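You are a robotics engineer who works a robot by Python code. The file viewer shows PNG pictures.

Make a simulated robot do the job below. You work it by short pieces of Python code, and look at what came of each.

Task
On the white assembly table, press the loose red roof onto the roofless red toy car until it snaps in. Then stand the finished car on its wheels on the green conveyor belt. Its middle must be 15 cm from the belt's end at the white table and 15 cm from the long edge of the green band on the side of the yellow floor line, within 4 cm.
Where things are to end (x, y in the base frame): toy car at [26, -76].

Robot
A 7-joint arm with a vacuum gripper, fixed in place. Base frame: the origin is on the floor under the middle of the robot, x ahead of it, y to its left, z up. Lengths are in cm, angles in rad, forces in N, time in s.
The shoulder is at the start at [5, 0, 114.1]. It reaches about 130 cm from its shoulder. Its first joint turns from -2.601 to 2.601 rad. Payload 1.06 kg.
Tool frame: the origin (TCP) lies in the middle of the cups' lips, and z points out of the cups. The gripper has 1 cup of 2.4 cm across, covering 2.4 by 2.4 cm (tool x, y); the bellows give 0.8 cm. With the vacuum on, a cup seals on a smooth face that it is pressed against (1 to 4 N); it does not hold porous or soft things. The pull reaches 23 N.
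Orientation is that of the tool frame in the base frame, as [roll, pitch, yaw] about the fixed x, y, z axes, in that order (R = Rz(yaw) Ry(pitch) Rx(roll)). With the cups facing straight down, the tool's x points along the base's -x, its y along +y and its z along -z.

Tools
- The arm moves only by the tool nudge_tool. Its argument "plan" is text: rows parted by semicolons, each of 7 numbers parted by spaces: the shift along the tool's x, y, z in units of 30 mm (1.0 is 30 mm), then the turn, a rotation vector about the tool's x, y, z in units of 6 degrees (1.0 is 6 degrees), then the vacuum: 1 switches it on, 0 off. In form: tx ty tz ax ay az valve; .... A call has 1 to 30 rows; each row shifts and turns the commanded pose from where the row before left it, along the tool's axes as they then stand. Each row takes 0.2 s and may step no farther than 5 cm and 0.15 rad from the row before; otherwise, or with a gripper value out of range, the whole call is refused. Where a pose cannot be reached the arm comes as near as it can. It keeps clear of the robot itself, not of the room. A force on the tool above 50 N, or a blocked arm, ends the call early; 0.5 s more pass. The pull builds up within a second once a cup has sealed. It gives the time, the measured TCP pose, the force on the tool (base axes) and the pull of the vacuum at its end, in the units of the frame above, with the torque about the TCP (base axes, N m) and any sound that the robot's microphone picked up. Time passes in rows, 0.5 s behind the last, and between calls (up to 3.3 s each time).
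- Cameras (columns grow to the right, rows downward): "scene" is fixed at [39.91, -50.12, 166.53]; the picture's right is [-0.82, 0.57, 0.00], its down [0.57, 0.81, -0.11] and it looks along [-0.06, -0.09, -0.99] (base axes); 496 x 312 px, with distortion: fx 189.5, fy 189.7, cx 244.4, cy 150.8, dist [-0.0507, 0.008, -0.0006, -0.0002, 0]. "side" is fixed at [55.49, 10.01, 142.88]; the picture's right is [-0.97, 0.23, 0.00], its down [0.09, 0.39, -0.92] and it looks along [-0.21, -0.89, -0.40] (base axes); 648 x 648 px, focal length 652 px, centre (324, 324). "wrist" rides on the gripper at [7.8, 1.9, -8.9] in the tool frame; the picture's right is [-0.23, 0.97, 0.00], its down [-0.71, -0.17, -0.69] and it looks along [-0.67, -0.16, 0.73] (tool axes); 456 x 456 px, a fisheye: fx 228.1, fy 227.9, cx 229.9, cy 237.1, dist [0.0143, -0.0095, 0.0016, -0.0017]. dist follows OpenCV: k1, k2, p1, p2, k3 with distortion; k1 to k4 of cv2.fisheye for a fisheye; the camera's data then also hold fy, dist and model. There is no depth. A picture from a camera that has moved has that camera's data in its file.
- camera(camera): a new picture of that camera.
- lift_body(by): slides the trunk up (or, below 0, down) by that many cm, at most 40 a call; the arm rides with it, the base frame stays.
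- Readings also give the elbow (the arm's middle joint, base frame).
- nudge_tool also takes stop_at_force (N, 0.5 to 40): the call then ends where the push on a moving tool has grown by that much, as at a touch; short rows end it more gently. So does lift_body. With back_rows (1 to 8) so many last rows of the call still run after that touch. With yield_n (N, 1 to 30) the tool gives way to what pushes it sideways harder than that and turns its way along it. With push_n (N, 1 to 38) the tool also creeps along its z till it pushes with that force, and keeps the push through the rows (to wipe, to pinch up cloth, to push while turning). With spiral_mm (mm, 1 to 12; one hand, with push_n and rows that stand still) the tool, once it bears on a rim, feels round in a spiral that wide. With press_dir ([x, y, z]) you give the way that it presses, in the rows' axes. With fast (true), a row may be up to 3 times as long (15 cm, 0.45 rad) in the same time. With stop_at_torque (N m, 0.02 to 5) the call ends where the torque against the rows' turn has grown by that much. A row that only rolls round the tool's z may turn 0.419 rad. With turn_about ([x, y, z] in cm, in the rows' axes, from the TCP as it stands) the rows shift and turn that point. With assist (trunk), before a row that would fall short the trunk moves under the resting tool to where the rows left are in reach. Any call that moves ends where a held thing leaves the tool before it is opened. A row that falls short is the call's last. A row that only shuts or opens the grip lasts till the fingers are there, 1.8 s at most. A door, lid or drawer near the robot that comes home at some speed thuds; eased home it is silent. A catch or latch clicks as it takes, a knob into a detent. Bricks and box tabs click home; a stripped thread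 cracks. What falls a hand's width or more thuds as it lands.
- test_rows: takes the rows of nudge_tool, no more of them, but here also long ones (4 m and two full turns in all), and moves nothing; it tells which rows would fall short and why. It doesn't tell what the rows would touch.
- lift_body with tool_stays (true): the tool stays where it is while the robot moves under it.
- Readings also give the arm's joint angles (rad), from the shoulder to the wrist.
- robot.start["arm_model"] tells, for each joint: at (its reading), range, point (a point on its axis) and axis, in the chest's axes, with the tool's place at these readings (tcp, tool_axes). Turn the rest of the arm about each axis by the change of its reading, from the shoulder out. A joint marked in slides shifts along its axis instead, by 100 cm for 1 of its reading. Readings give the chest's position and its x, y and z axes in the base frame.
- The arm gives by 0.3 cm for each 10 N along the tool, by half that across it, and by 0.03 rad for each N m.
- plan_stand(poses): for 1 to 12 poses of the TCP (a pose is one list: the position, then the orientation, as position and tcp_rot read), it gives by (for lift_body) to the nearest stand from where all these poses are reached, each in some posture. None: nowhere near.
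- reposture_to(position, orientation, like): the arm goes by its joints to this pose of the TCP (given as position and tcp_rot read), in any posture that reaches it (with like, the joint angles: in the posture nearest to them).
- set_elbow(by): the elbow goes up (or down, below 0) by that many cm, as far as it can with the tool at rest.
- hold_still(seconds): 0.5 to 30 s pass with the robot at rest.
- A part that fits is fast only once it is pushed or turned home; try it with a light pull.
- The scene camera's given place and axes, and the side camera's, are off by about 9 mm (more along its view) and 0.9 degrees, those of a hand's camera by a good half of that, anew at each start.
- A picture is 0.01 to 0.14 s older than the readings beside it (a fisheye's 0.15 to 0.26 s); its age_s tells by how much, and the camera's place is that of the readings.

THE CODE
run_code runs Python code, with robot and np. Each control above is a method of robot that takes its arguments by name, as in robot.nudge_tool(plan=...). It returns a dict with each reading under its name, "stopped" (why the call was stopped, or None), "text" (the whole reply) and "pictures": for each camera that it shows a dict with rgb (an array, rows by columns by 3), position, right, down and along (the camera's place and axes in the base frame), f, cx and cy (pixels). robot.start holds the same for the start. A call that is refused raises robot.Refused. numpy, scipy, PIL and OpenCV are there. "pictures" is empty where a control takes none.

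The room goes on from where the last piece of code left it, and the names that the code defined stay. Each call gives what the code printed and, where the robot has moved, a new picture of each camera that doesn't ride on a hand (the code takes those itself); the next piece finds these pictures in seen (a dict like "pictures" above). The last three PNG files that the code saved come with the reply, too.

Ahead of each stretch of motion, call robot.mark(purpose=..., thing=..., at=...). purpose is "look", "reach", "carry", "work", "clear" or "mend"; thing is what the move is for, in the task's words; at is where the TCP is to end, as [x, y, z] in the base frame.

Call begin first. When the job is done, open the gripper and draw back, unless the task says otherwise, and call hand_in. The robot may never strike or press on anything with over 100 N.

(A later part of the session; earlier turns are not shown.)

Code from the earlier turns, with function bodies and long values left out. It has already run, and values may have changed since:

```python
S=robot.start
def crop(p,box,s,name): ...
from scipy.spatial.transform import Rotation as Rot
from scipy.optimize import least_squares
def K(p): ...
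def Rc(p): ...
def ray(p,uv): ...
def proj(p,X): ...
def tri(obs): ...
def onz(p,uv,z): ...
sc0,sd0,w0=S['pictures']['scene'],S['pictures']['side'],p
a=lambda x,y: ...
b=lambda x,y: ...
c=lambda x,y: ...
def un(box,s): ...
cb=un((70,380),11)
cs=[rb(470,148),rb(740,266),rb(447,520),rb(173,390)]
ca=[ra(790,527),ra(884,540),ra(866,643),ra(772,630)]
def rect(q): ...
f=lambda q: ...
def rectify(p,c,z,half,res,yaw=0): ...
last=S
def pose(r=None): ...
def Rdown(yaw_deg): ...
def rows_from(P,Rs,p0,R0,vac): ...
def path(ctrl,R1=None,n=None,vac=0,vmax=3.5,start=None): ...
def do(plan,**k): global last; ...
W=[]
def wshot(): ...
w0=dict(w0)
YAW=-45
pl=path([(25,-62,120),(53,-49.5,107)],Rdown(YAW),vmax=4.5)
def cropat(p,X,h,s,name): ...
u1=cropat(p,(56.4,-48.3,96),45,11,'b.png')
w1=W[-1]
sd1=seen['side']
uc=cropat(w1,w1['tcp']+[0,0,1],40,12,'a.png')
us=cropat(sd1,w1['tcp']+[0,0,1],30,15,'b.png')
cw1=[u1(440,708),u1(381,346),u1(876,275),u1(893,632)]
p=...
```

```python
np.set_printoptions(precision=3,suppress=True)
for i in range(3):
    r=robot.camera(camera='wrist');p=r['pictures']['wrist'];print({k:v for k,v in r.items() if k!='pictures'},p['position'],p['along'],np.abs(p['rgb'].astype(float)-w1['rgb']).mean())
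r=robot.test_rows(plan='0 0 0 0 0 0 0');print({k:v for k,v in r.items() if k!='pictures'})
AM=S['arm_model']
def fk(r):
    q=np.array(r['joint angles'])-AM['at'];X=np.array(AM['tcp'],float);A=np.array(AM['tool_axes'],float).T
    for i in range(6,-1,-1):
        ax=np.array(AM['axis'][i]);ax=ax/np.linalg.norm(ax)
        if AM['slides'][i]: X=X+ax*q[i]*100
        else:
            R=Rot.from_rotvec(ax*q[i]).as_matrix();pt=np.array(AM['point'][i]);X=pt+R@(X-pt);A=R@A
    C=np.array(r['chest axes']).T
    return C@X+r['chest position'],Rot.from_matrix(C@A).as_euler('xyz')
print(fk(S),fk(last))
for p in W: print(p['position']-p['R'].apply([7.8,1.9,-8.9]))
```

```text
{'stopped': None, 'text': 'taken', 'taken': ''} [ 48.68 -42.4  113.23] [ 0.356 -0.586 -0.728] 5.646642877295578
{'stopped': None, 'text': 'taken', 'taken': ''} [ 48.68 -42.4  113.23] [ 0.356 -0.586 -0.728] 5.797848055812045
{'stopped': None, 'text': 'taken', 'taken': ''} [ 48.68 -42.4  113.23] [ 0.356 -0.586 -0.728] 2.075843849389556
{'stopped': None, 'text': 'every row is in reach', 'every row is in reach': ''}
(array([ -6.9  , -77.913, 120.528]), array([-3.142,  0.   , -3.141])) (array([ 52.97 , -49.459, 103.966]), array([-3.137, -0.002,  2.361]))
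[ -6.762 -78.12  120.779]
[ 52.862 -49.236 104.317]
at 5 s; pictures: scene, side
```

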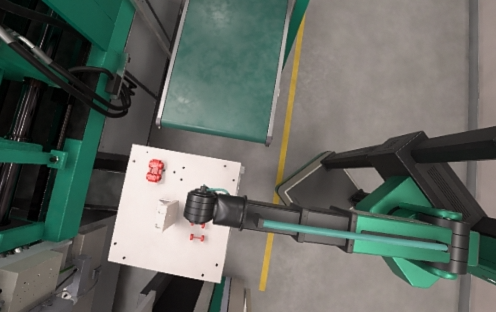

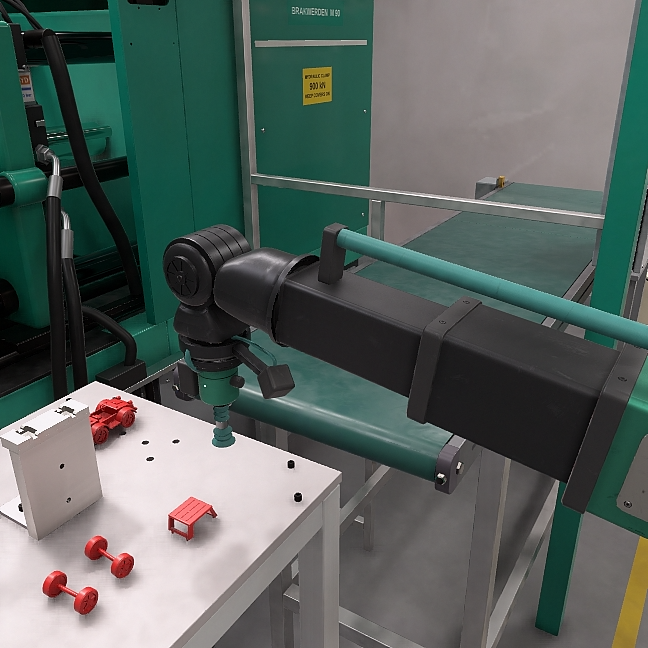

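```python
def avgshot(cam,n=6):
    ps=[robot.camera(camera=cam)['pictures'][cam] for i in range(n)]
    p=dict(ps[0]);p['rgb']=np.mean([q['rgb'].astype(float) for q in ps],0);return p
def blob(p,uv,h=5):
    g=np.asarray(p['rgb']).astype(float)[...,1]
    for it in range(2):
        x,y=np.round(uv).astype(int);s=g[y-h:y+h+1,x-h:x+h+1];bg=np.median(np.r_[s[0],s[-1],s[:,0],s[:,-1]])
        w_=np.clip(bg-s-0.25*(bg-s.min()),0,None);Y,X=np.mgrid[-h:h+1,-h:h+1]
        uv=np.array([x+(w_*X).sum()/w_.sum(),y+(w_*Y).sum()/w_.sum()])
    return uv
w1['rgb']=avgshot('wrist')['rgb']
CMD=(np.array([53,-49.3,104.]),Rdown(-45))
w1['tcp'],w1['R']=np.array([52.95,-49.37,104.08]),Rdown(-45); w0['R']=Rdown(0);w0['tcp']=np.array([-6.86,-77.95,120.7])
MR0=Rot.from_matrix([[-0.2346,-0.708,-0.666],[0.972,-0.170,-0.162],[0.0015,-0.685,0.728]]);MT0=np.array([7.8,1.9,-8.9])
uu=un((60,95),5)
OB=[] # view, point, uv, sigma
def add(n,sig=.4,**k):
    for v,uv in k.items(): OB.append((v,n,np.array(uv,float),sig))
add('Tcn',.6,sc=a(729,265),sd=b(1024,337),w0=c(707,541),w1=uu(76,164))
add('Tcf',.6,sc=a(188,171),sd=b(288,64))
add('Tc3',.7,sc=a(627,866),w0=c(812,607))
add('Th1',.3,sc=blob(sc0,a(397,311),3),sd=blob(sd0,b(436,247),6))
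add('Th2',.3,sc=blob(sc0,a(443,289),3),sd=blob(sd0,b(527,244),6),w1=blob(w1,uu(718,893),5))
add('Th3',.3,sc=blob(sc0,a(432,348),3),sd=blob(sd0,b(450,296),6),w0=blob(w0,c(641,631),2))
add('b1',.3,sc=blob(sc0,a(650,280),3),sd=blob(sd0,b(873,312),7),w0=blob(w0,c(688,575),3),w1=blob(w1,uu(292,395),9))
add('b2',.3,sc=blob(sc0,a(693,351),3),sd=blob(sd0,b(894,411),7),w0=blob(w0,c(724,569),3),w1=blob(w1,uu(425,98),9))
add('f1',.4,sd=blob(sd0,b(185,318),5),w1=blob(w1,c(708,590),5))
add('f2',.5,sd=blob(sd0,b(206,420),5),w1=blob(w1,c(683,526),5))
for i in range(4): add('r%d'%i,.6,sd=cs[i],sc=ca[i],w1=cw1[i])
CUP=[('w1',uc(*x)) for x in [(187,240),(203,165),(260,83),(340,33),(480,7),(600,24),(690,75),(760,158),(782,235),(760,325),(210,325)]]
CUPS=[(1,us(*x)) for x in [(360,595),(385,645),(450,678),(520,686),(600,672),(680,630),(717,570),(690,520)]]
TCPS=[(0,un((480,0),4)(455,779))]
def cams(x):
    o={}
    for k,p0_,j in(('sc',sc0,0),('sd',sd0,6)):
        p=dict(p0_);R=Rot.from_rotvec(x[j+3:j+6]).as_matrix()@Rot.from_matrix(Rc(p0_)).as_matrix()
        p['position']=p0_['position']+x[j:j+3];p['right'],p['down'],p['along']=R.T;o[k]=p
    mt=MT0+x[12:15];mr=Rot.from_rotvec(x[15:18])*MR0
    for i,w_ in enumerate(W):
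        j=20+6*i;p=dict(w_);p['tcp']=w_['tcp']+x[j:j+3];p['R']=Rot.from_rotvec(x[j+3:j+6])*w_['R']
        p['position']=p['tcp']+p['R'].apply(mt);p['right'],p['down'],p['along']=(p['R']*mr).as_matrix().T;o['w%d'%i]=p
    return o
def BA(verbose=True):
    global C,PT,XB
    names=sorted({o[1] for o in OB});n0=20+6*len(W);x0=np.zeros(n0);x0[18]=94.6;x0[19]=1.23
    C=cams(x0);x0=np.r_[x0,np.concatenate([tri([(C[v],uv) for v,n_,uv,s in OB if n_==n])[0] for n in names])]
    def f(x):
        C=cams(x);P=dict(zip(names,x[n0:].reshape(-1,3)))
        r=[(proj(C[v],P[n])-uv)/s for v,n,uv,s in OB]
        r.append([(P[n][2]-x[18])/.02 for n in names if n[0]=='T'])
        def lip(p,t,uv):
            d=t['R'].inv().apply(ray(p,uv));o=t['R'].inv().apply(p['position']-t['tcp']);return np.linalg.norm((o-d*o[2]/d[2])[:2])-x[19]
        r.append([lip(C[v],C[v],uv)/.04 for v,uv in CUP]);r.append([lip(C['sd'],C['w%d'%i],uv)/.08 for i,uv in CUPS])
        for i,uv in TCPS: r.append((proj(C['sd'],C['w%d'%i]['tcp'])-uv)/.8)
        r+= [x[0:3]/.7,x[3:6]/.01,x[6:9]/.7,x[9:12]/.01,x[12:15]/.35,x[15:18]/.006,[(x[19]-1.22)/.04]]
        for i,w_ in enumerate(W): r+=[x[20+6*i:23+6*i]/w_.get('sig',.07),x[23+6*i:26+6*i]/.003]
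        return np.concatenate([np.ravel(q) for q in r])
    s=least_squares(f,x0,loss='soft_l1',f_scale=2,x_scale='jac');XB=s.x;C=cams(s.x);PT=dict(zip(names,s.x[n0:].reshape(-1,3)))
    sd_=np.sqrt(np.diag(np.linalg.inv(s.jac.T@s.jac)))
    print('cost',s.cost,len(s.fun)-len(x0),'\n',s.x[:18].reshape(3,6),s.x[18:20],'\n',s.x[20:n0].reshape(-1,6))
    if verbose:
        for i,n in enumerate(names): print(n,PT[n],sd_[n0+3*i:n0+3*i+3],{v:round(float(np.linalg.norm(proj(C[v],PT[n])-uv)),1) for v,n_,uv,s_ in OB if n_==n})
BA()
rc=np.mean([PT['r%d'%i] for i in range(4)],0);print(rc)
```

```text
cost 17.985096576522047 64 
 [[-0.069  0.311  1.734  0.005 -0.002 -0.008]
 [ 0.021 -0.479 -0.069  0.002 -0.005  0.005]
 [-0.559 -0.111  0.062 -0.     0.003 -0.004]] [94.842  1.252] 
 [[ 0.005  0.009  0.011  0.001  0.    -0.001]
 [-0.005 -0.007 -0.022 -0.     0.001  0.002]]
Tc3 [ 71.28  -21.151  94.842] [0.351 0.313 0.143] {'sc': 0.2, 'w0': 0.2}
Tcf [ 69.987 -84.168  94.841] [0.207 0.311 0.143] {'sc': 0.2, 'sd': 0.2}
Tcn [ 39.079 -53.294  94.837] [0.11  0.125 0.141] {'sc': 0.4, 'sd': 0.2, 'w0': 3.4, 'w1': 0.0}
Th1 [ 62.302 -65.331  94.842] [0.125 0.176 0.142] {'sc': 0.0, 'sd': 0.0}
Th2 [ 58.42  -64.675  94.842] [0.106 0.17  0.142] {'sc': 0.2, 'sd': 0.1, 'w1': 0.1}
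Th3 [ 61.646 -61.424  94.847] [0.116 0.149 0.141] {'sc': 0.2, 'sd': 0.1, 'w0': 0.3}
b1 [ 44.821 -55.737  95.215] [0.08  0.123 0.125] {'sc': 0.2, 'sd': 0.1, 'w0': 0.1, 'w1': 0.1}
b2 [ 45.178 -49.429  95.201] [0.081 0.104 0.121] {'sc': 0.2, 'sd': 0.2, 'w0': 0.1, 'w1': 0.1}
f1 [ 69.794 -52.103 101.731] [0.134 0.132 0.126] {'sd': 0.1, 'w1': 0.1}
f2 [ 69.772 -52.105  97.328] [0.143 0.148 0.148] {'sd': 0.1, 'w1': 0.1}
r0 [ 56.897 -49.965  97.086] [0.098 0.123 0.144] {'sd': 0.1, 'sc': 0.2, 'w1': 0.1}
r1 [ 54.758 -47.794  97.159] [0.091 0.112 0.139] {'sd': 0.5, 'sc': 0.4, 'w1': 0.2}
r2 [ 57.274 -45.38   97.08 ] [0.096 0.112 0.13 ] {'sd': 0.1, 'sc': 0.6, 'w1': 0.1}
r3 [ 59.378 -47.486  97.055] [0.103 0.118 0.135] {'sd': 0.1, 'sc': 0.1, 'w1': 0.1}
[ 57.077 -47.656  97.095]
at 5 s; pictures: none, as the robot has not moved
```

```python
def go(ctrl,R1=None,vac=0,n=None,vmax=3.5,**k):
    global CMD
    R1=CMD[1] if R1 is None else R1
    r=do(path(ctrl,R1,n=n,vac=vac,vmax=vmax,start=CMD),**k)
    CMD=(np.array(ctrl[-1],float),R1)
    if r['stopped']: print('STOPPED',r['stopped'])
    return r
def wshot(n=6):
    p=avgshot('wrist',n);m=np.array(last['position']);cc=p['position']-CMD[1].apply(MT0);ff=fk(last)[0]+[0,0,.12]
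    print('cmd',CMD[0],'meas',m,'cam',cc,'fk',ff)
    p['tcp']=(m+cc+ff+CMD[0])/4;p['R']=CMD[1];p['cmd']=CMD[0].copy();W.append(p);return p
robot.mark(purpose='reach',thing='loose red roof',at=[57.0,-47.75,97.1])
go([(56.5,-48,102.5),(57.0,-47.72,99.3)],n=6)
w2=wshot();u2=cropat(w2,(56.8,-47.9,97),55,9,'a.png');crop(w2,(0,0,456,456),2,'b.png')
sd2=avgshot('side');us2=cropat(sd2,(56.5,-48,97.5),40,12,'c.png')
```

```text
t: 6.8
position: [57.09, -47.9, 99.46]
tcp_rot: [-3.14, 0.0, 2.361]
ft_force: [1.0, -0.5, -0.1]
wrist_torque: [0.02, 0.02, -0.01]
pull: 0.0
joint angles: [0.742, 1.635, 0.11, 0.119, -0.003, -1.637, 0.038]
elbow: [49.65, -40.94, 118.17]
joints allow a turn about the tool's z of: [2.967, -2.967]
trunk travel left (down, up): [-63.6, 7.4]
chest position: [0.03, -0.05, 113.97]
chest axes: [[1.0, 0.0, 0.0], [0.0, 1.0, 0.0], [0.0, 0.0, 1.0]]
cmd [ 57.   -47.72  99.3 ] meas [ 57.09 -47.9   99.46] cam [ 57.012 -47.799  99.56 ] fk [ 57.116 -47.881  99.34 ]
a.png (np.int64(171), np.int64(149), np.int64(281), np.int64(259)) 9
c.png (np.int64(150), np.int64(464), np.int64(230), np.int64(544)) 12
at 7 s; pictures: scene, side, a.png, b.png, c.png
```

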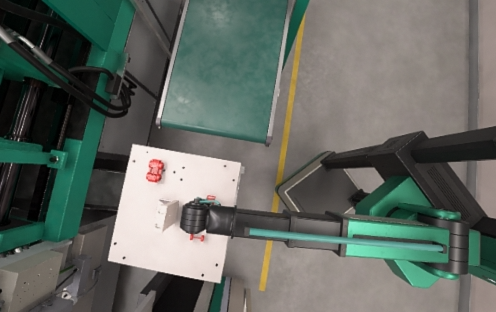

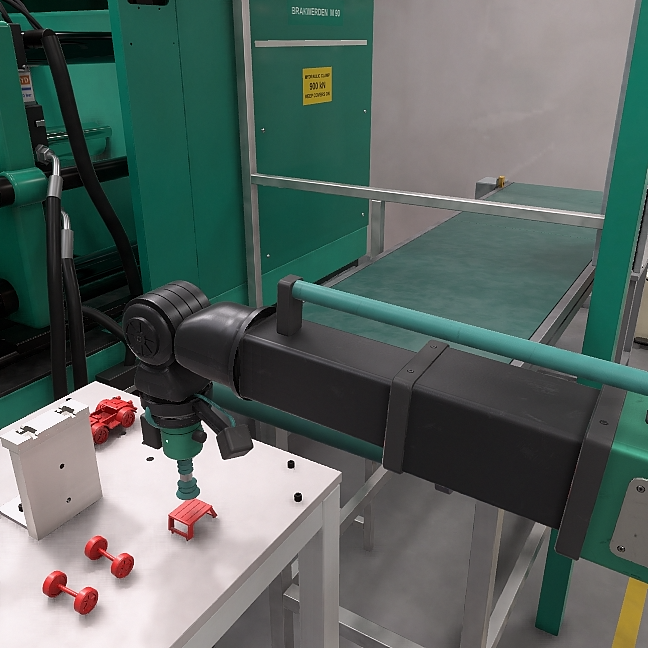

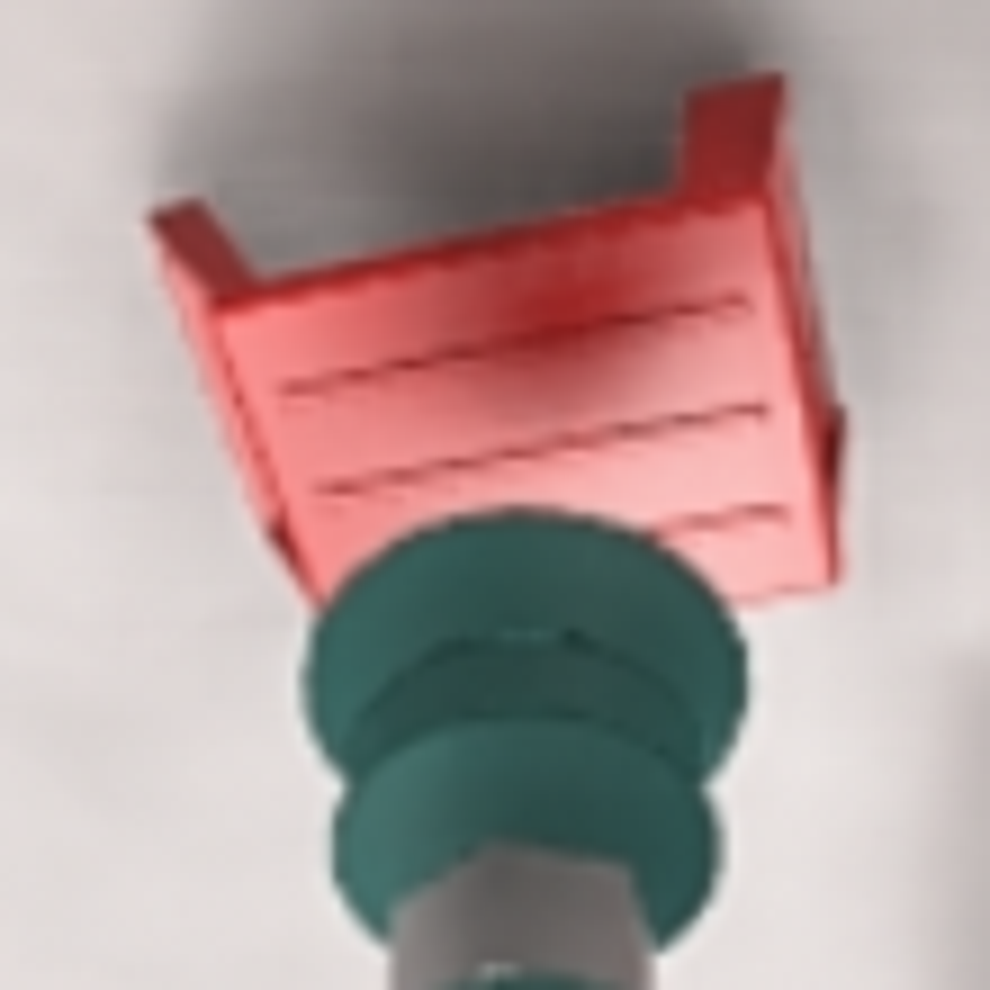

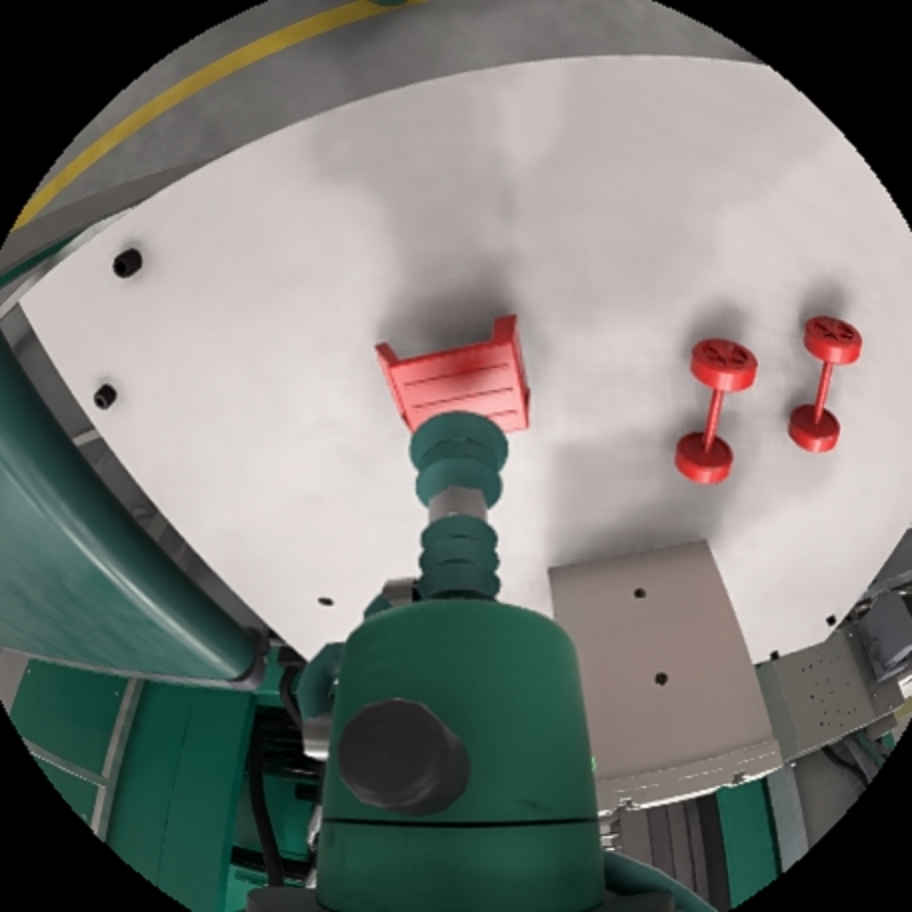

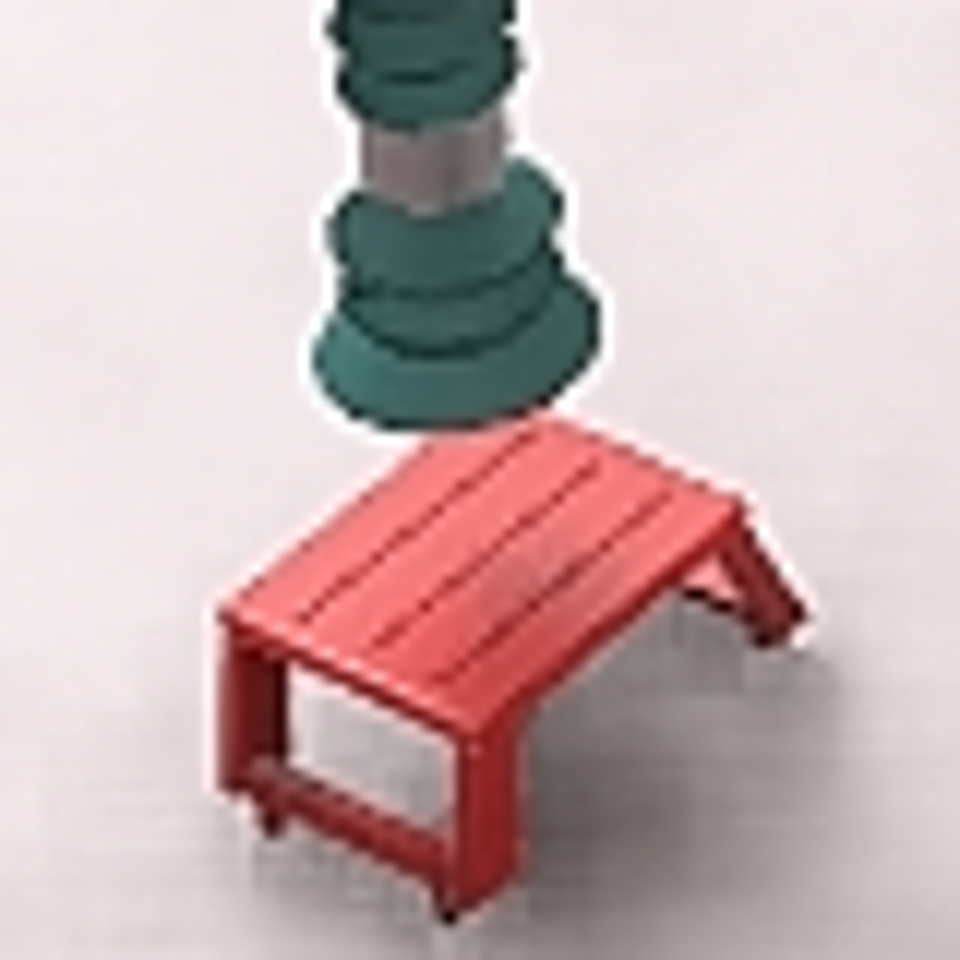

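```python
add('Tcn',.8,w2=c(19,301));add('b1',.4,w2=blob(w2,c(105,396),9));add('b2',.4,w2=blob(w2,c(127,263),10));add('Th2',.3,w2=blob(w2,c(325,601),5))
add('f1',.4,w2=blob(w2,c(661,679),5));add('f2',.5,w2=blob(w2,c(640,593),5))
add('r1',.6,w2=u2(216,313));add('r2',.6,w2=u2(768,203));add('r3',.6,w2=u2(838,585))
add('g1f',.6,w2=u2(282,390),w1=u1(430,428),sd=us2(672,492));add('g1r',.6,w2=u2(750,298),w1=u1(846,366),sd=us2(435,680))
add('g2f',.6,w2=u2(318,491),w1=u1(445,528),sd=us2(600,462));add('g2r',.6,w2=u2(770,407),w1=u1(854,464),sd=us2(372,648))
add('g3f',.6,w1=u1(462,624),sd=us2(538,430));add('g3r',.6,w2=u2(787,510),w1=u1(860,556),sd=us2(298,622))
add('ffR',.6,w2=u2(146,214),w1=u1(253,275),sd=us2(808,618));add('fbR',.6,w2=u2(203,198),w1=u1(312,265),sd=us2(780,640))
add('rfR',.6,w2=u2(686,90),w1=u1(757,186),sd=us2(522,872));add('rbR',.6,w2=u2(784,72),w1=u1(843,174),sd=us2(470,912))
add('rbL',.6,w2=u2(846,408),sd=us2(220,788));add('ffL',.7,w2=u2(264,535),w1=u1(318,600))
CUPS+=[(2,us2(*x)) for x in [(313,365),(335,405),(400,430),(470,428),(545,400),(595,350),(600,315)]]
BA()
def loc(X,o,h):
    R=Rot.from_euler('z',h,degrees=True);return R.inv().apply(np.array(X)-o)
rc=np.mean([PT['r%d'%i] for i in range(4)],0)
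d=sum(PT[a_]-PT[b_] for a_,b_ in [('r0','r3'),('r1','r2'),('g1f','g1r'),('g2f','g2r'),('g3f','g3r'),('ffR','rbR')]);rh=np.degrees(np.arctan2(d[1],d[0]));print(rc,rh,d)
for n in PT:
    if n[0] in 'rg' or n[:2] in('ff','fb'): print(n,loc(PT[n],rc,rh))
for u in (us2(272,836),us2(447,924),us2(762,648)): print('pin',loc(onz(C['sd'],u,XB[18]),rc,rh))
print('tcp',loc(C['w2']['tcp'],rc,rh))
```

```text
cost 24.68130515318866 119 
 [[-0.069  0.313  1.688  0.005 -0.002 -0.008]
 [ 0.024 -0.559 -0.171  0.001 -0.005  0.004]
 [-0.555 -0.122  0.048 -0.001  0.003 -0.005]] [94.933  1.252] 
 [[ 0.009  0.01   0.016  0.001 -0.001 -0.001]
 [-0.018 -0.004  0.017 -0.001  0.001  0.001]
 [ 0.01  -0.004 -0.043  0.001  0.001  0.002]]
Tc3 [ 71.24  -21.169  94.933] [0.337 0.299 0.114] {'sc': 0.2, 'w0': 0.3}
Tcf [ 69.902 -84.108  94.932] [0.178 0.285 0.115] {'sc': 0.2, 'sd': 0.1}
Tcn [ 39.103 -53.265  94.926] [0.097 0.105 0.113] {'sc': 0.3, 'sd': 0.2, 'w0': 3.5, 'w1': 0.2, 'w2': 0.6}
Th1 [ 62.245 -65.285  94.933] [0.099 0.152 0.114] {'sc': 0.0, 'sd': 0.0}
Th2 [ 58.37  -64.628  94.935] [0.079 0.144 0.113] {'sc': 0.2, 'sd': 0.1, 'w1': 0.1, 'w2': 0.2}
Th3 [ 61.592 -61.384  94.937] [0.089 0.126 0.113] {'sc': 0.2, 'sd': 0.1, 'w0': 0.3}
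b1 [ 44.811 -55.698  95.283] [0.064 0.101 0.101] {'sc': 0.2, 'sd': 0.2, 'w0': 0.1, 'w1': 0.1, 'w2': 0.1}
b2 [ 45.172 -49.401  95.282] [0.064 0.082 0.095] {'sc': 0.2, 'sd': 0.1, 'w0': 0.1, 'w1': 0.1, 'w2': 0.1}
f1 [ 69.722 -52.069 101.824] [0.104 0.099 0.096] {'sd': 0.2, 'w1': 0.1, 'w2': 0.1}
f2 [ 69.704 -52.086  97.411] [0.114 0.11  0.114] {'sd': 0.1, 'w1': 0.1, 'w2': 0.1}
fbR [ 54.557 -48.054  95.389] [0.064 0.094 0.131] {'w2': 0.2, 'w1': 0.1, 'sd': 0.1}
ffL [ 56.279 -50.438  95.35 ] [0.105 0.173 0.272] {'w2': 0.1, 'w1': 0.2}
ffR [ 54.271 -48.405  95.3  ] [0.064 0.096 0.133] {'w2': 0.0, 'w1': 0.1, 'sd': 0.2}
g1f [ 55.404 -48.101  97.169] [0.065 0.091 0.122] {'w2': 0.2, 'w1': 0.1, 'sd': 0.2}
g1r [ 57.524 -45.997  97.209] [0.071 0.083 0.112] {'w2': 0.3, 'w1': 0.3, 'sd': 0.2}
g2f [ 55.985 -48.697  97.133] [0.067 0.095 0.123] {'w2': 0.2, 'w1': 0.1, 'sd': 0.1}
g2r [ 58.067 -46.549  97.241] [0.073 0.085 0.112] {'w2': 0.2, 'w1': 0.2, 'sd': 0.2}
g3f [ 56.524 -49.245  97.199] [0.076 0.102 0.126] {'w1': 0.2, 'sd': 0.2}
g3r [ 58.668 -47.149  97.167] [0.076 0.088 0.114] {'w2': 0.3, 'w1': 0.3, 'sd': 0.2}
r0 [ 56.866 -49.942  97.164] [0.077 0.103 0.125] {'sd': 0.0, 'sc': 0.2, 'w1': 0.0}
r1 [ 54.768 -47.783  97.212] [0.064 0.09  0.122] {'sd': 0.3, 'sc': 0.5, 'w1': 0.5, 'w2': 0.4}
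r2 [ 57.251 -45.388  97.157] [0.07  0.081 0.111] {'sd': 0.3, 'sc': 0.6, 'w1': 0.2, 'w2': 0.3}
r3 [ 59.344 -47.483  97.14 ] [0.078 0.088 0.113] {'sd': 0.3, 'sc': 0.1, 'w1': 0.1, 'w2': 0.2}
rbL [ 59.404 -47.112  95.415] [0.09  0.111 0.148] {'w2': 0.6, 'sd': 1.1}
rbR [ 57.42  -45.16   95.392] [0.07  0.084 0.116] {'w2': 0.0, 'w1': 0.1, 'sd': 0.1}
rfR [ 56.967 -45.648  95.322] [0.069 0.085 0.118] {'w2': 0.0, 'w1': 0.1, 'sd': 0.0}
[ 57.058 -47.649  97.168] -135.01003799978707 [-14.455 -14.45   -0.13 ]
fbR [ 2.055 -1.481 -1.779]
ffL [ 2.522  1.423 -1.818]
ffR [ 2.505 -1.435 -1.868]
g1f [ 1.489 -0.849  0.001]
g1r [-1.498 -0.839  0.041]
g2f [ 1.499 -0.016 -0.035]
g2r [-1.492 -0.064  0.073]
g3f [1.505 0.752 0.03 ]
g3r [-1.493  0.785 -0.001]
r0 [ 1.756  1.487 -0.004]
r1 [ 1.714 -1.524  0.044]
r2 [-1.736 -1.462 -0.011]
r3 [-1.735  1.499 -0.029]
rbL [-2.039  1.279 -1.753]
rbR [-2.016 -1.504 -1.776]
rfR [-1.351 -1.479 -1.846]
pin [-1.855  1.036 -2.236]
pin [-1.867 -1.04  -2.236]
pin [ 2.294 -1.013 -2.236]
tcp [0.122 0.132 2.204]
at 7 s; pictures: none, as the robot has not moved
```

```python
ROOF={n:loc(PT[n],rc,rh) for n in PT if n[0] in 'rg' or n[:2] in('ff','fb')}
robot.mark(purpose='reach',thing='loose red roof',at=[56.9,-47.8,97.0])
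r=go([(56.85,-47.68,98.6),(56.85,-47.68,98.0),(56.85,-47.68,96.8)],vac=1,n=8,stop_at_force=4)
p=avgshot('wrist');crop(p,(171,149,281,259),9,'a.png')
crop(avgshot('side'),(150,464,230,544),12,'b.png')
```

```text
t: 9.1
position: [56.82, -47.64, 97.23]
tcp_rot: [-3.137, 0.0, 2.353]
ft_force: [0.3, 0.7, 1.0]
wrist_torque: [0.04, -0.02, 0.02]
pull: 22.5
joint angles: [0.744, 1.604, 0.108, 0.117, -0.003, -1.606, 0.045]
elbow: [49.59, -41.05, 116.3]
joints allow a turn about the tool's z of: [2.967, -2.967]
trunk travel left (down, up): [-63.6, 7.4]
chest position: [0.02, -0.04, 113.97]
chest axes: [[1.0, 0.0, 0.0001], [0.0, 1.0, -0.0001], [-0.0001, 0.0001, 1.0]]
stopped in row 8: the force on the tool changed by as much as was asked; the commanded pose now lies on the row's line, as far along as the tool got
STOPPED stopped in row 8: the force on the tool changed by as much as was asked; the commanded pose now lies on the row's line, as far along as the tool got
at 9 s; pictures: scene, side, a.png, b.png
```

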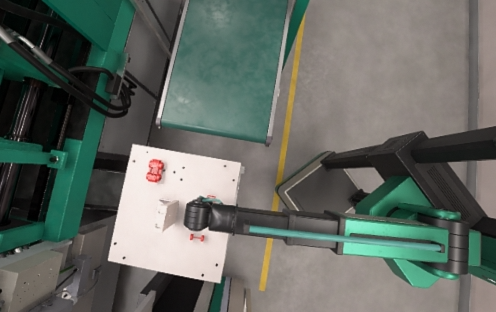

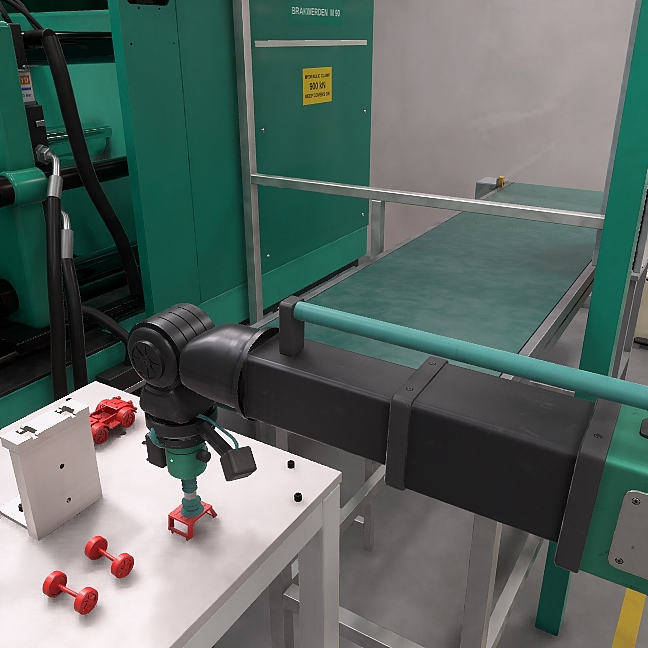

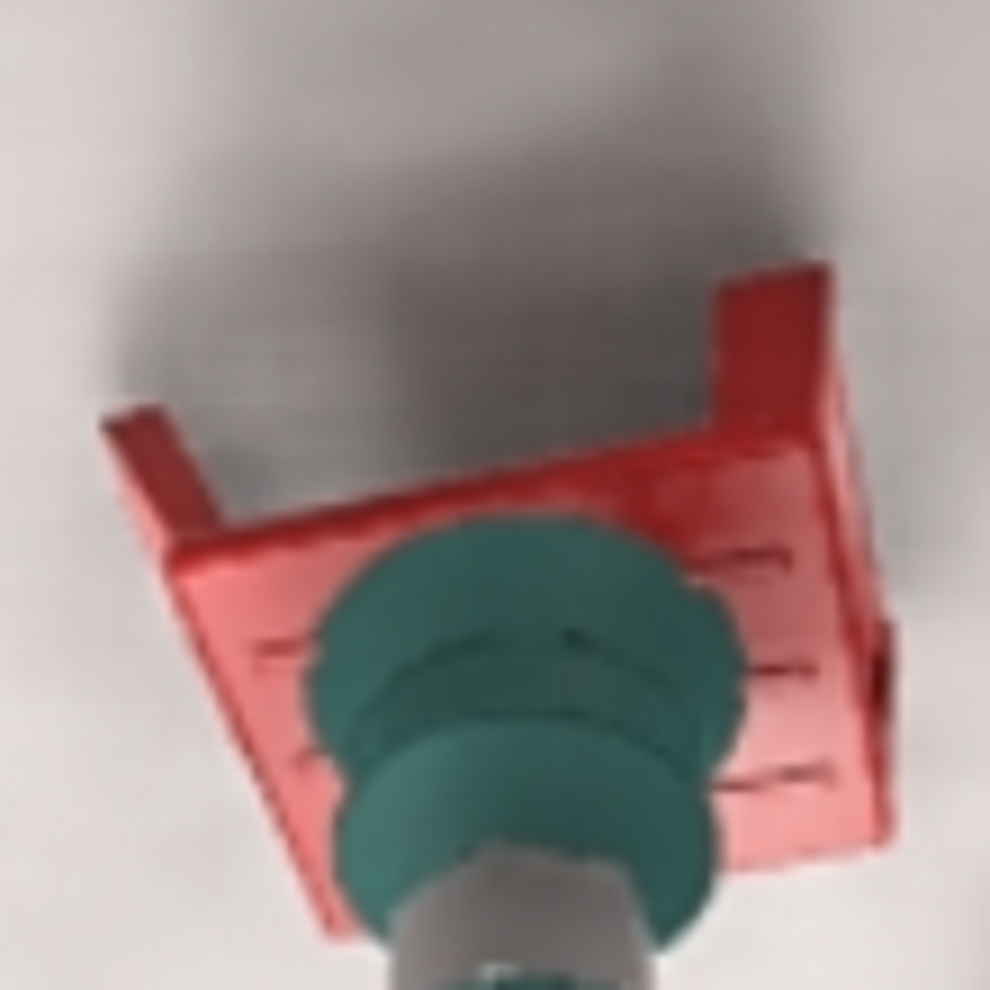

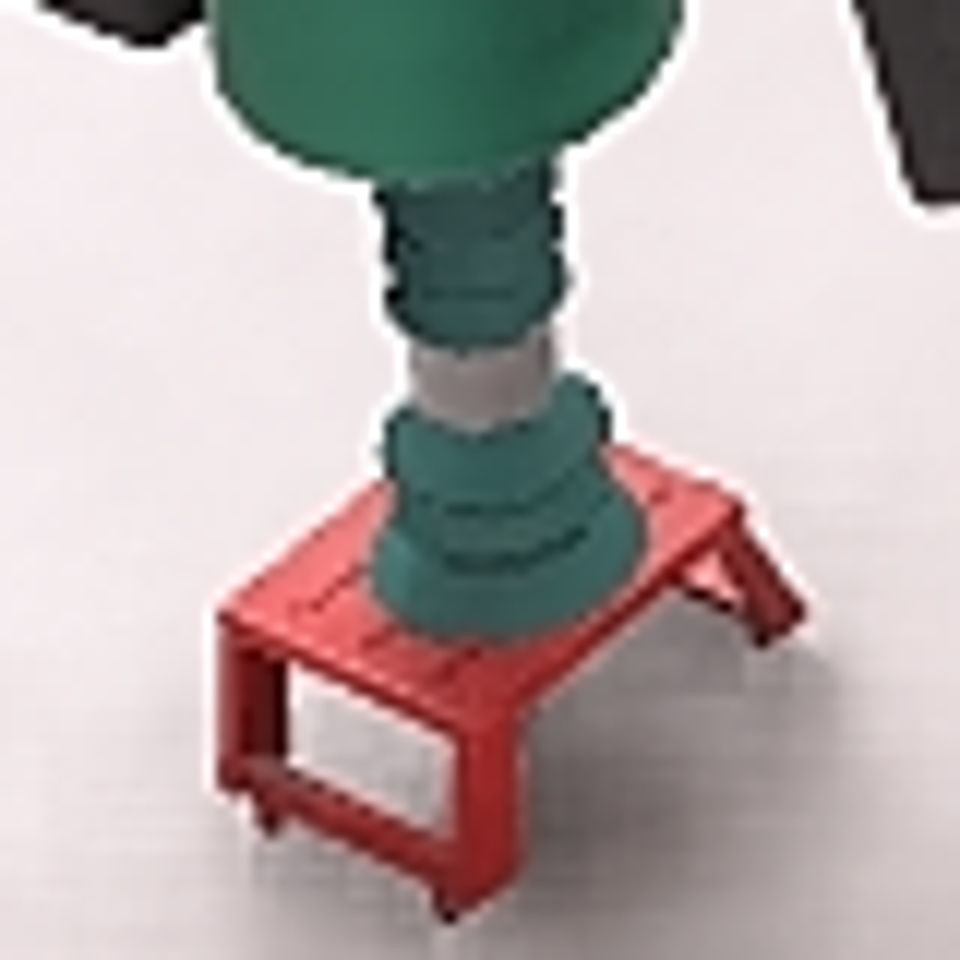

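```python
CMD=(np.array([56.85,-47.68,97.08]),CMD[1])
w3=wshot()
for n,h in(('b1',9),('b2',10),('Th2',5),('f1',5),('f2',5)):
    C=cams(np.r_[XB[:20+18],np.zeros(6)]);u=proj(C['w3'],PT[n]);v=blob(w3,u,h);print(n,u,v);add(n,.4,w3=v)
for n,x in dict(r0=(331,938),r1=(166,572),r2=(818,442),r3=(892,843),g1f=(252,657),g1r=(792,553),g2r=(816,664),g3r=(834,770),ffR=(98,422),fbR=(160,403),rfR=(718,282),rbR=(832,260)).items(): add(n,.6,w3=u2(*x))
BA(False);print(C['w3']['tcp'])
robot.mark(purpose='carry',thing='loose red roof',at=[67.0,-69.6,100.2])
r=go([(56.85,-47.68,106),(55,-58,106),(56,-69,105),(62.5,-70.3,104)],vac=1,vmax=3)
w4=wshot();crop(w4,(0,0,456,456),2,'a.png');u4=cropat(w4,(67,-69.6,97),62,8,'b.png')
```

```text
cmd [ 56.85 -47.68  97.08] meas [ 56.82 -47.64  97.23] cam [ 56.862 -47.589  97.29 ] fk [ 56.796 -47.778  97.142]
b1 [ 40.45  217.048] [ 39.52  218.496]
b2 [ 46.199 147.561] [ 44.16  149.004]
Th2 [161.19 317.73] [163.066 321.662]
f1 [335.517 362.986] [336.578 364.064]
f2 [324.993 317.358] [326.142 318.084]
cost 43.775288556734 153 
 [[-0.09   0.327  1.701  0.005 -0.003 -0.008]
 [-0.086 -0.558 -0.136  0.001 -0.006  0.005]
 [-0.573 -0.122  0.06  -0.002  0.003 -0.003]] [94.991  1.25 ] 
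 [[ 0.015  0.012  0.018  0.002 -0.001 -0.   ]
 [-0.038 -0.003  0.054 -0.002  0.001  0.002]
 [-0.011 -0.005 -0.     0.     0.001  0.003]
 [ 0.035 -0.002 -0.094  0.002  0.001 -0.005]]
[ 56.867 -47.674  97.092]
t: 12.3
position: [62.48, -70.32, 104.11]
tcp_rot: [-3.137, -0.002, 2.353]
ft_force: [0.4, 0.1, -0.2]
wrist_torque: [0.03, -0.04, -0.01]
pull: 23.1
joint angles: [0.885, 1.672, 0.213, 0.22, -0.003, -1.674, -0.096]
elbow: [56.23, -62.56, 122.65]
joints allow a turn about the tool's z of: [2.967, -2.793]
trunk travel left (down, up): [-63.6, 7.4]
chest position: [0.02, -0.05, 113.97]
chest axes: [[1.0, 0.0, 0.0001], [0.0, 1.0, 0.0], [-0.0001, 0.0, 1.0]]
cmd [ 62.5 -70.3 104. ] meas [ 62.48 -70.32 104.11] cam [ 62.412 -70.359 104.15 ] fk [ 62.475 -70.354 104.021]
b.png (np.int64(221), np.int64(128), np.int64(345), np.int64(252)) 8
at 12 s; pictures: scene, side, a.png, b.png
```

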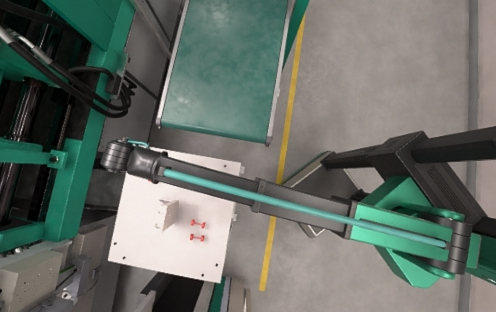

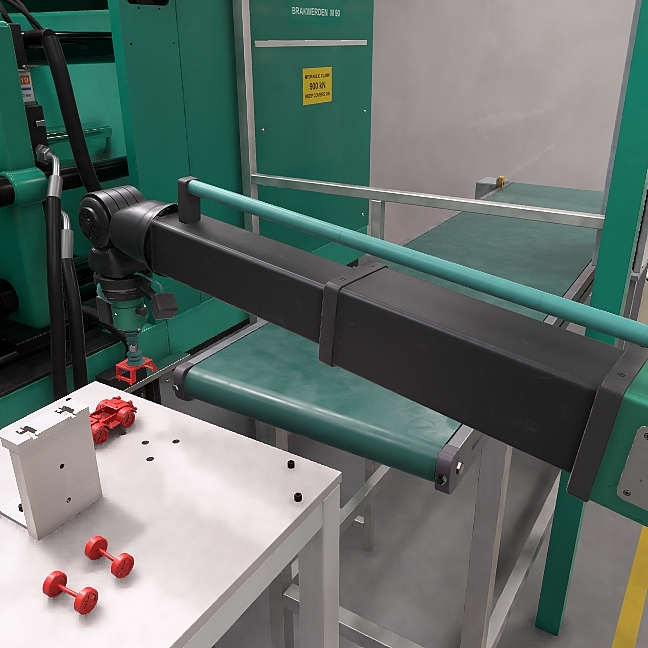

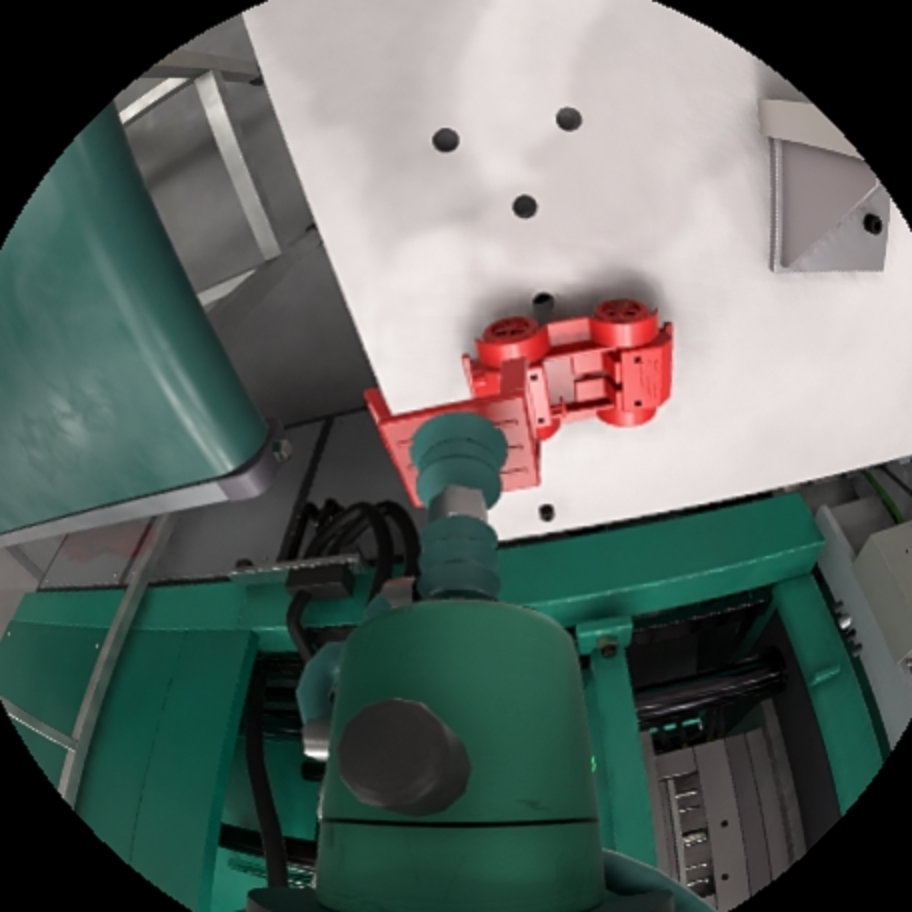

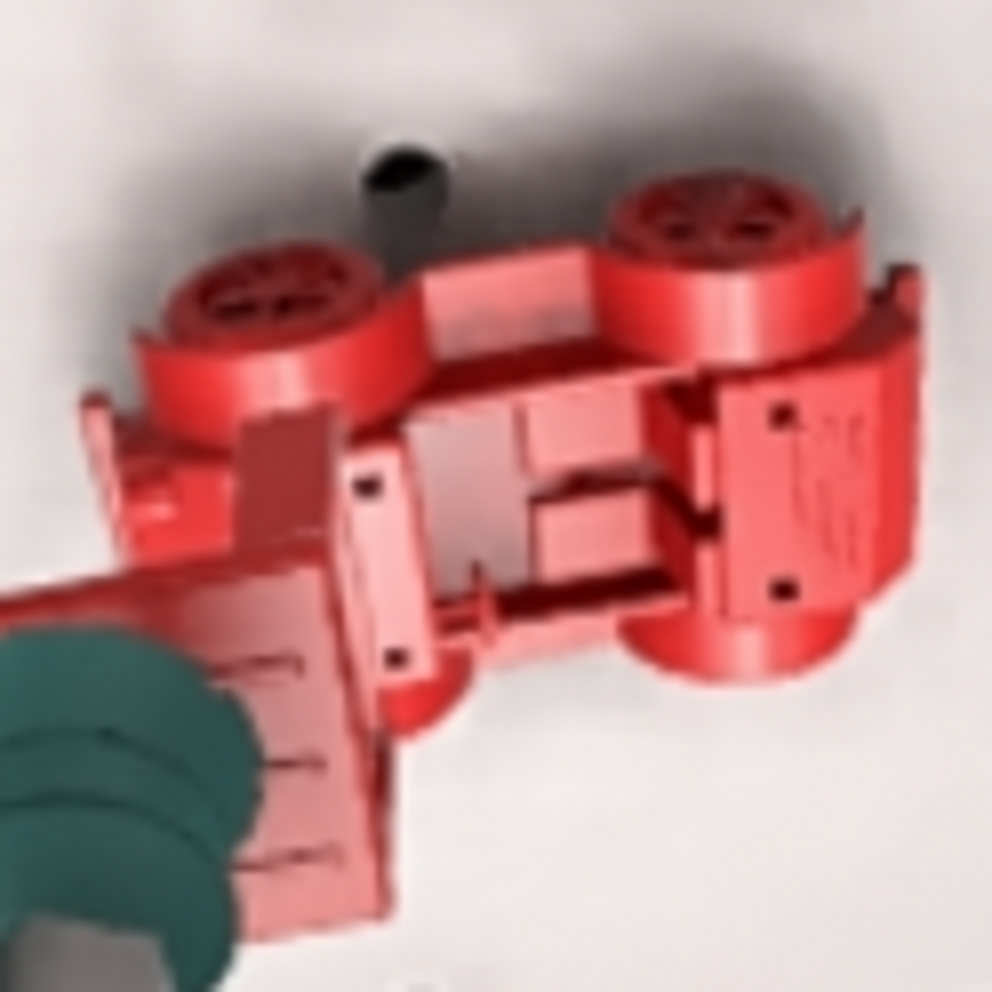

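```python
OB[:]=[o for o in OB if not(o[0]=='w3' and o[1]=='Th2') and not (o[0]=='w0' and o[1]=='Tcn')]
def blobr(p,uv,h=3):
    q=dict(p);q['rgb']=np.asarray(p['rgb'])[...,[0,0,0]];return blob(q,uv,h)
def disc(p,uv,h=11):
    g=np.asarray(p['rgb']).astype(float)[...,1];x,y=np.round(uv).astype(int);s=g[y-h:y+h+1,x-h:x+h+1];bg=np.median(np.r_[s[0],s[-1],s[:,0],s[:,-1]])
    w_=np.clip((bg*.88-s)/(bg*.3),0,1);Y,X=np.mgrid[-h:h+1,-h:h+1];return np.array([x+(w_*X).sum()/w_.sum(),y+(w_*Y).sum()/w_.sum()])
add('Th2',.3,w4=disc(w4,c(445,140)));add('Th3',.3,w4=disc(w4,c(568,119)));add('Th1',.3,w4=disc(w4,c(525,206)))
H4={n:blobr(w4,u4(*x)) for n,x in dict(hFR=(367,486),hFL=(396,657),hRR=(783,415),hRL=(783,588)).items()};print(H4)
add('hFR',.3,w4=H4['hFR']);add('hFL',.3,w4=H4['hFL']);add('hFR',.5,sd=cb(515,298));add('hFL',.5,sd=cb(398,246))
BA(False);print(PT['hFR'],PT['hFL'],C['w4']['tcp'])
for z in(97.4,97.7,98):
    H={n:onz(C['w4'],u,z) for n,u in H4.items()};hc=np.mean(list(H.values()),0);d=H['hFR']+H['hFL']-H['hRR']-H['hRL'];hh=np.degrees(np.arctan2(d[1],d[0]))
    print(z,hc,hh,[loc(v,hc,hh)[:2] for v in H.values()])
crop(w4,(171,149,281,259),9,'a.png');crop(w3,(171,149,281,259),9,'b.png')
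sd4=avgshot('side');us4=cropat(sd4,(65,-70,99.5),55,9,'c.png')
```

```text
{'hFR': array([266.479, 188.392]), 'hFL': array([269.954, 209.83 ]), 'hRR': array([318.39 , 179.558]), 'hRL': array([318.531, 201.257])}
cost 20.82946014820658 157 
 [[-0.044  0.301  1.54   0.005 -0.002 -0.008]
 [ 0.036 -0.68  -0.255  0.001 -0.005  0.004]
 [-0.562 -0.119  0.069 -0.001  0.002 -0.004]] [95.018  1.25 ] 
 [[ 0.007  0.008  0.003  0.001 -0.001 -0.   ]
 [-0.033 -0.001  0.05  -0.001  0.001  0.002]
 [-0.013 -0.007  0.002  0.001  0.001  0.003]
 [ 0.037 -0.005 -0.088 -0.    -0.001 -0.004]
 [ 0.003  0.008  0.015  0.    -0.    -0.   ]]
[ 65.635 -70.062  97.986] [ 67.062 -71.489  98.082] [ 62.47  -70.325 104.085]
97.4 [ 68.188 -69.539  97.4  ] -134.5990412518842 [array([ 2.141, -1.085]), array([2.153, 1.085]), array([-2.151, -1.08 ]), array([-2.144,  1.08 ])]
97.7 [ 68.003 -69.431  97.7  ] -134.59904125188376 [array([ 2.1  , -1.064]), array([2.112, 1.064]), array([-2.109, -1.059]), array([-2.102,  1.059])]
98 [ 67.818 -69.323  98.   ] -134.599041251884 [array([ 2.058, -1.043]), array([2.07 , 1.043]), array([-2.068, -1.038]), array([-2.061,  1.038])]
c.png (np.int64(61), np.int64(341), np.int64(171), np.int64(451)) 9
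at 12 s; pictures: a.png, b.png, c.png
```

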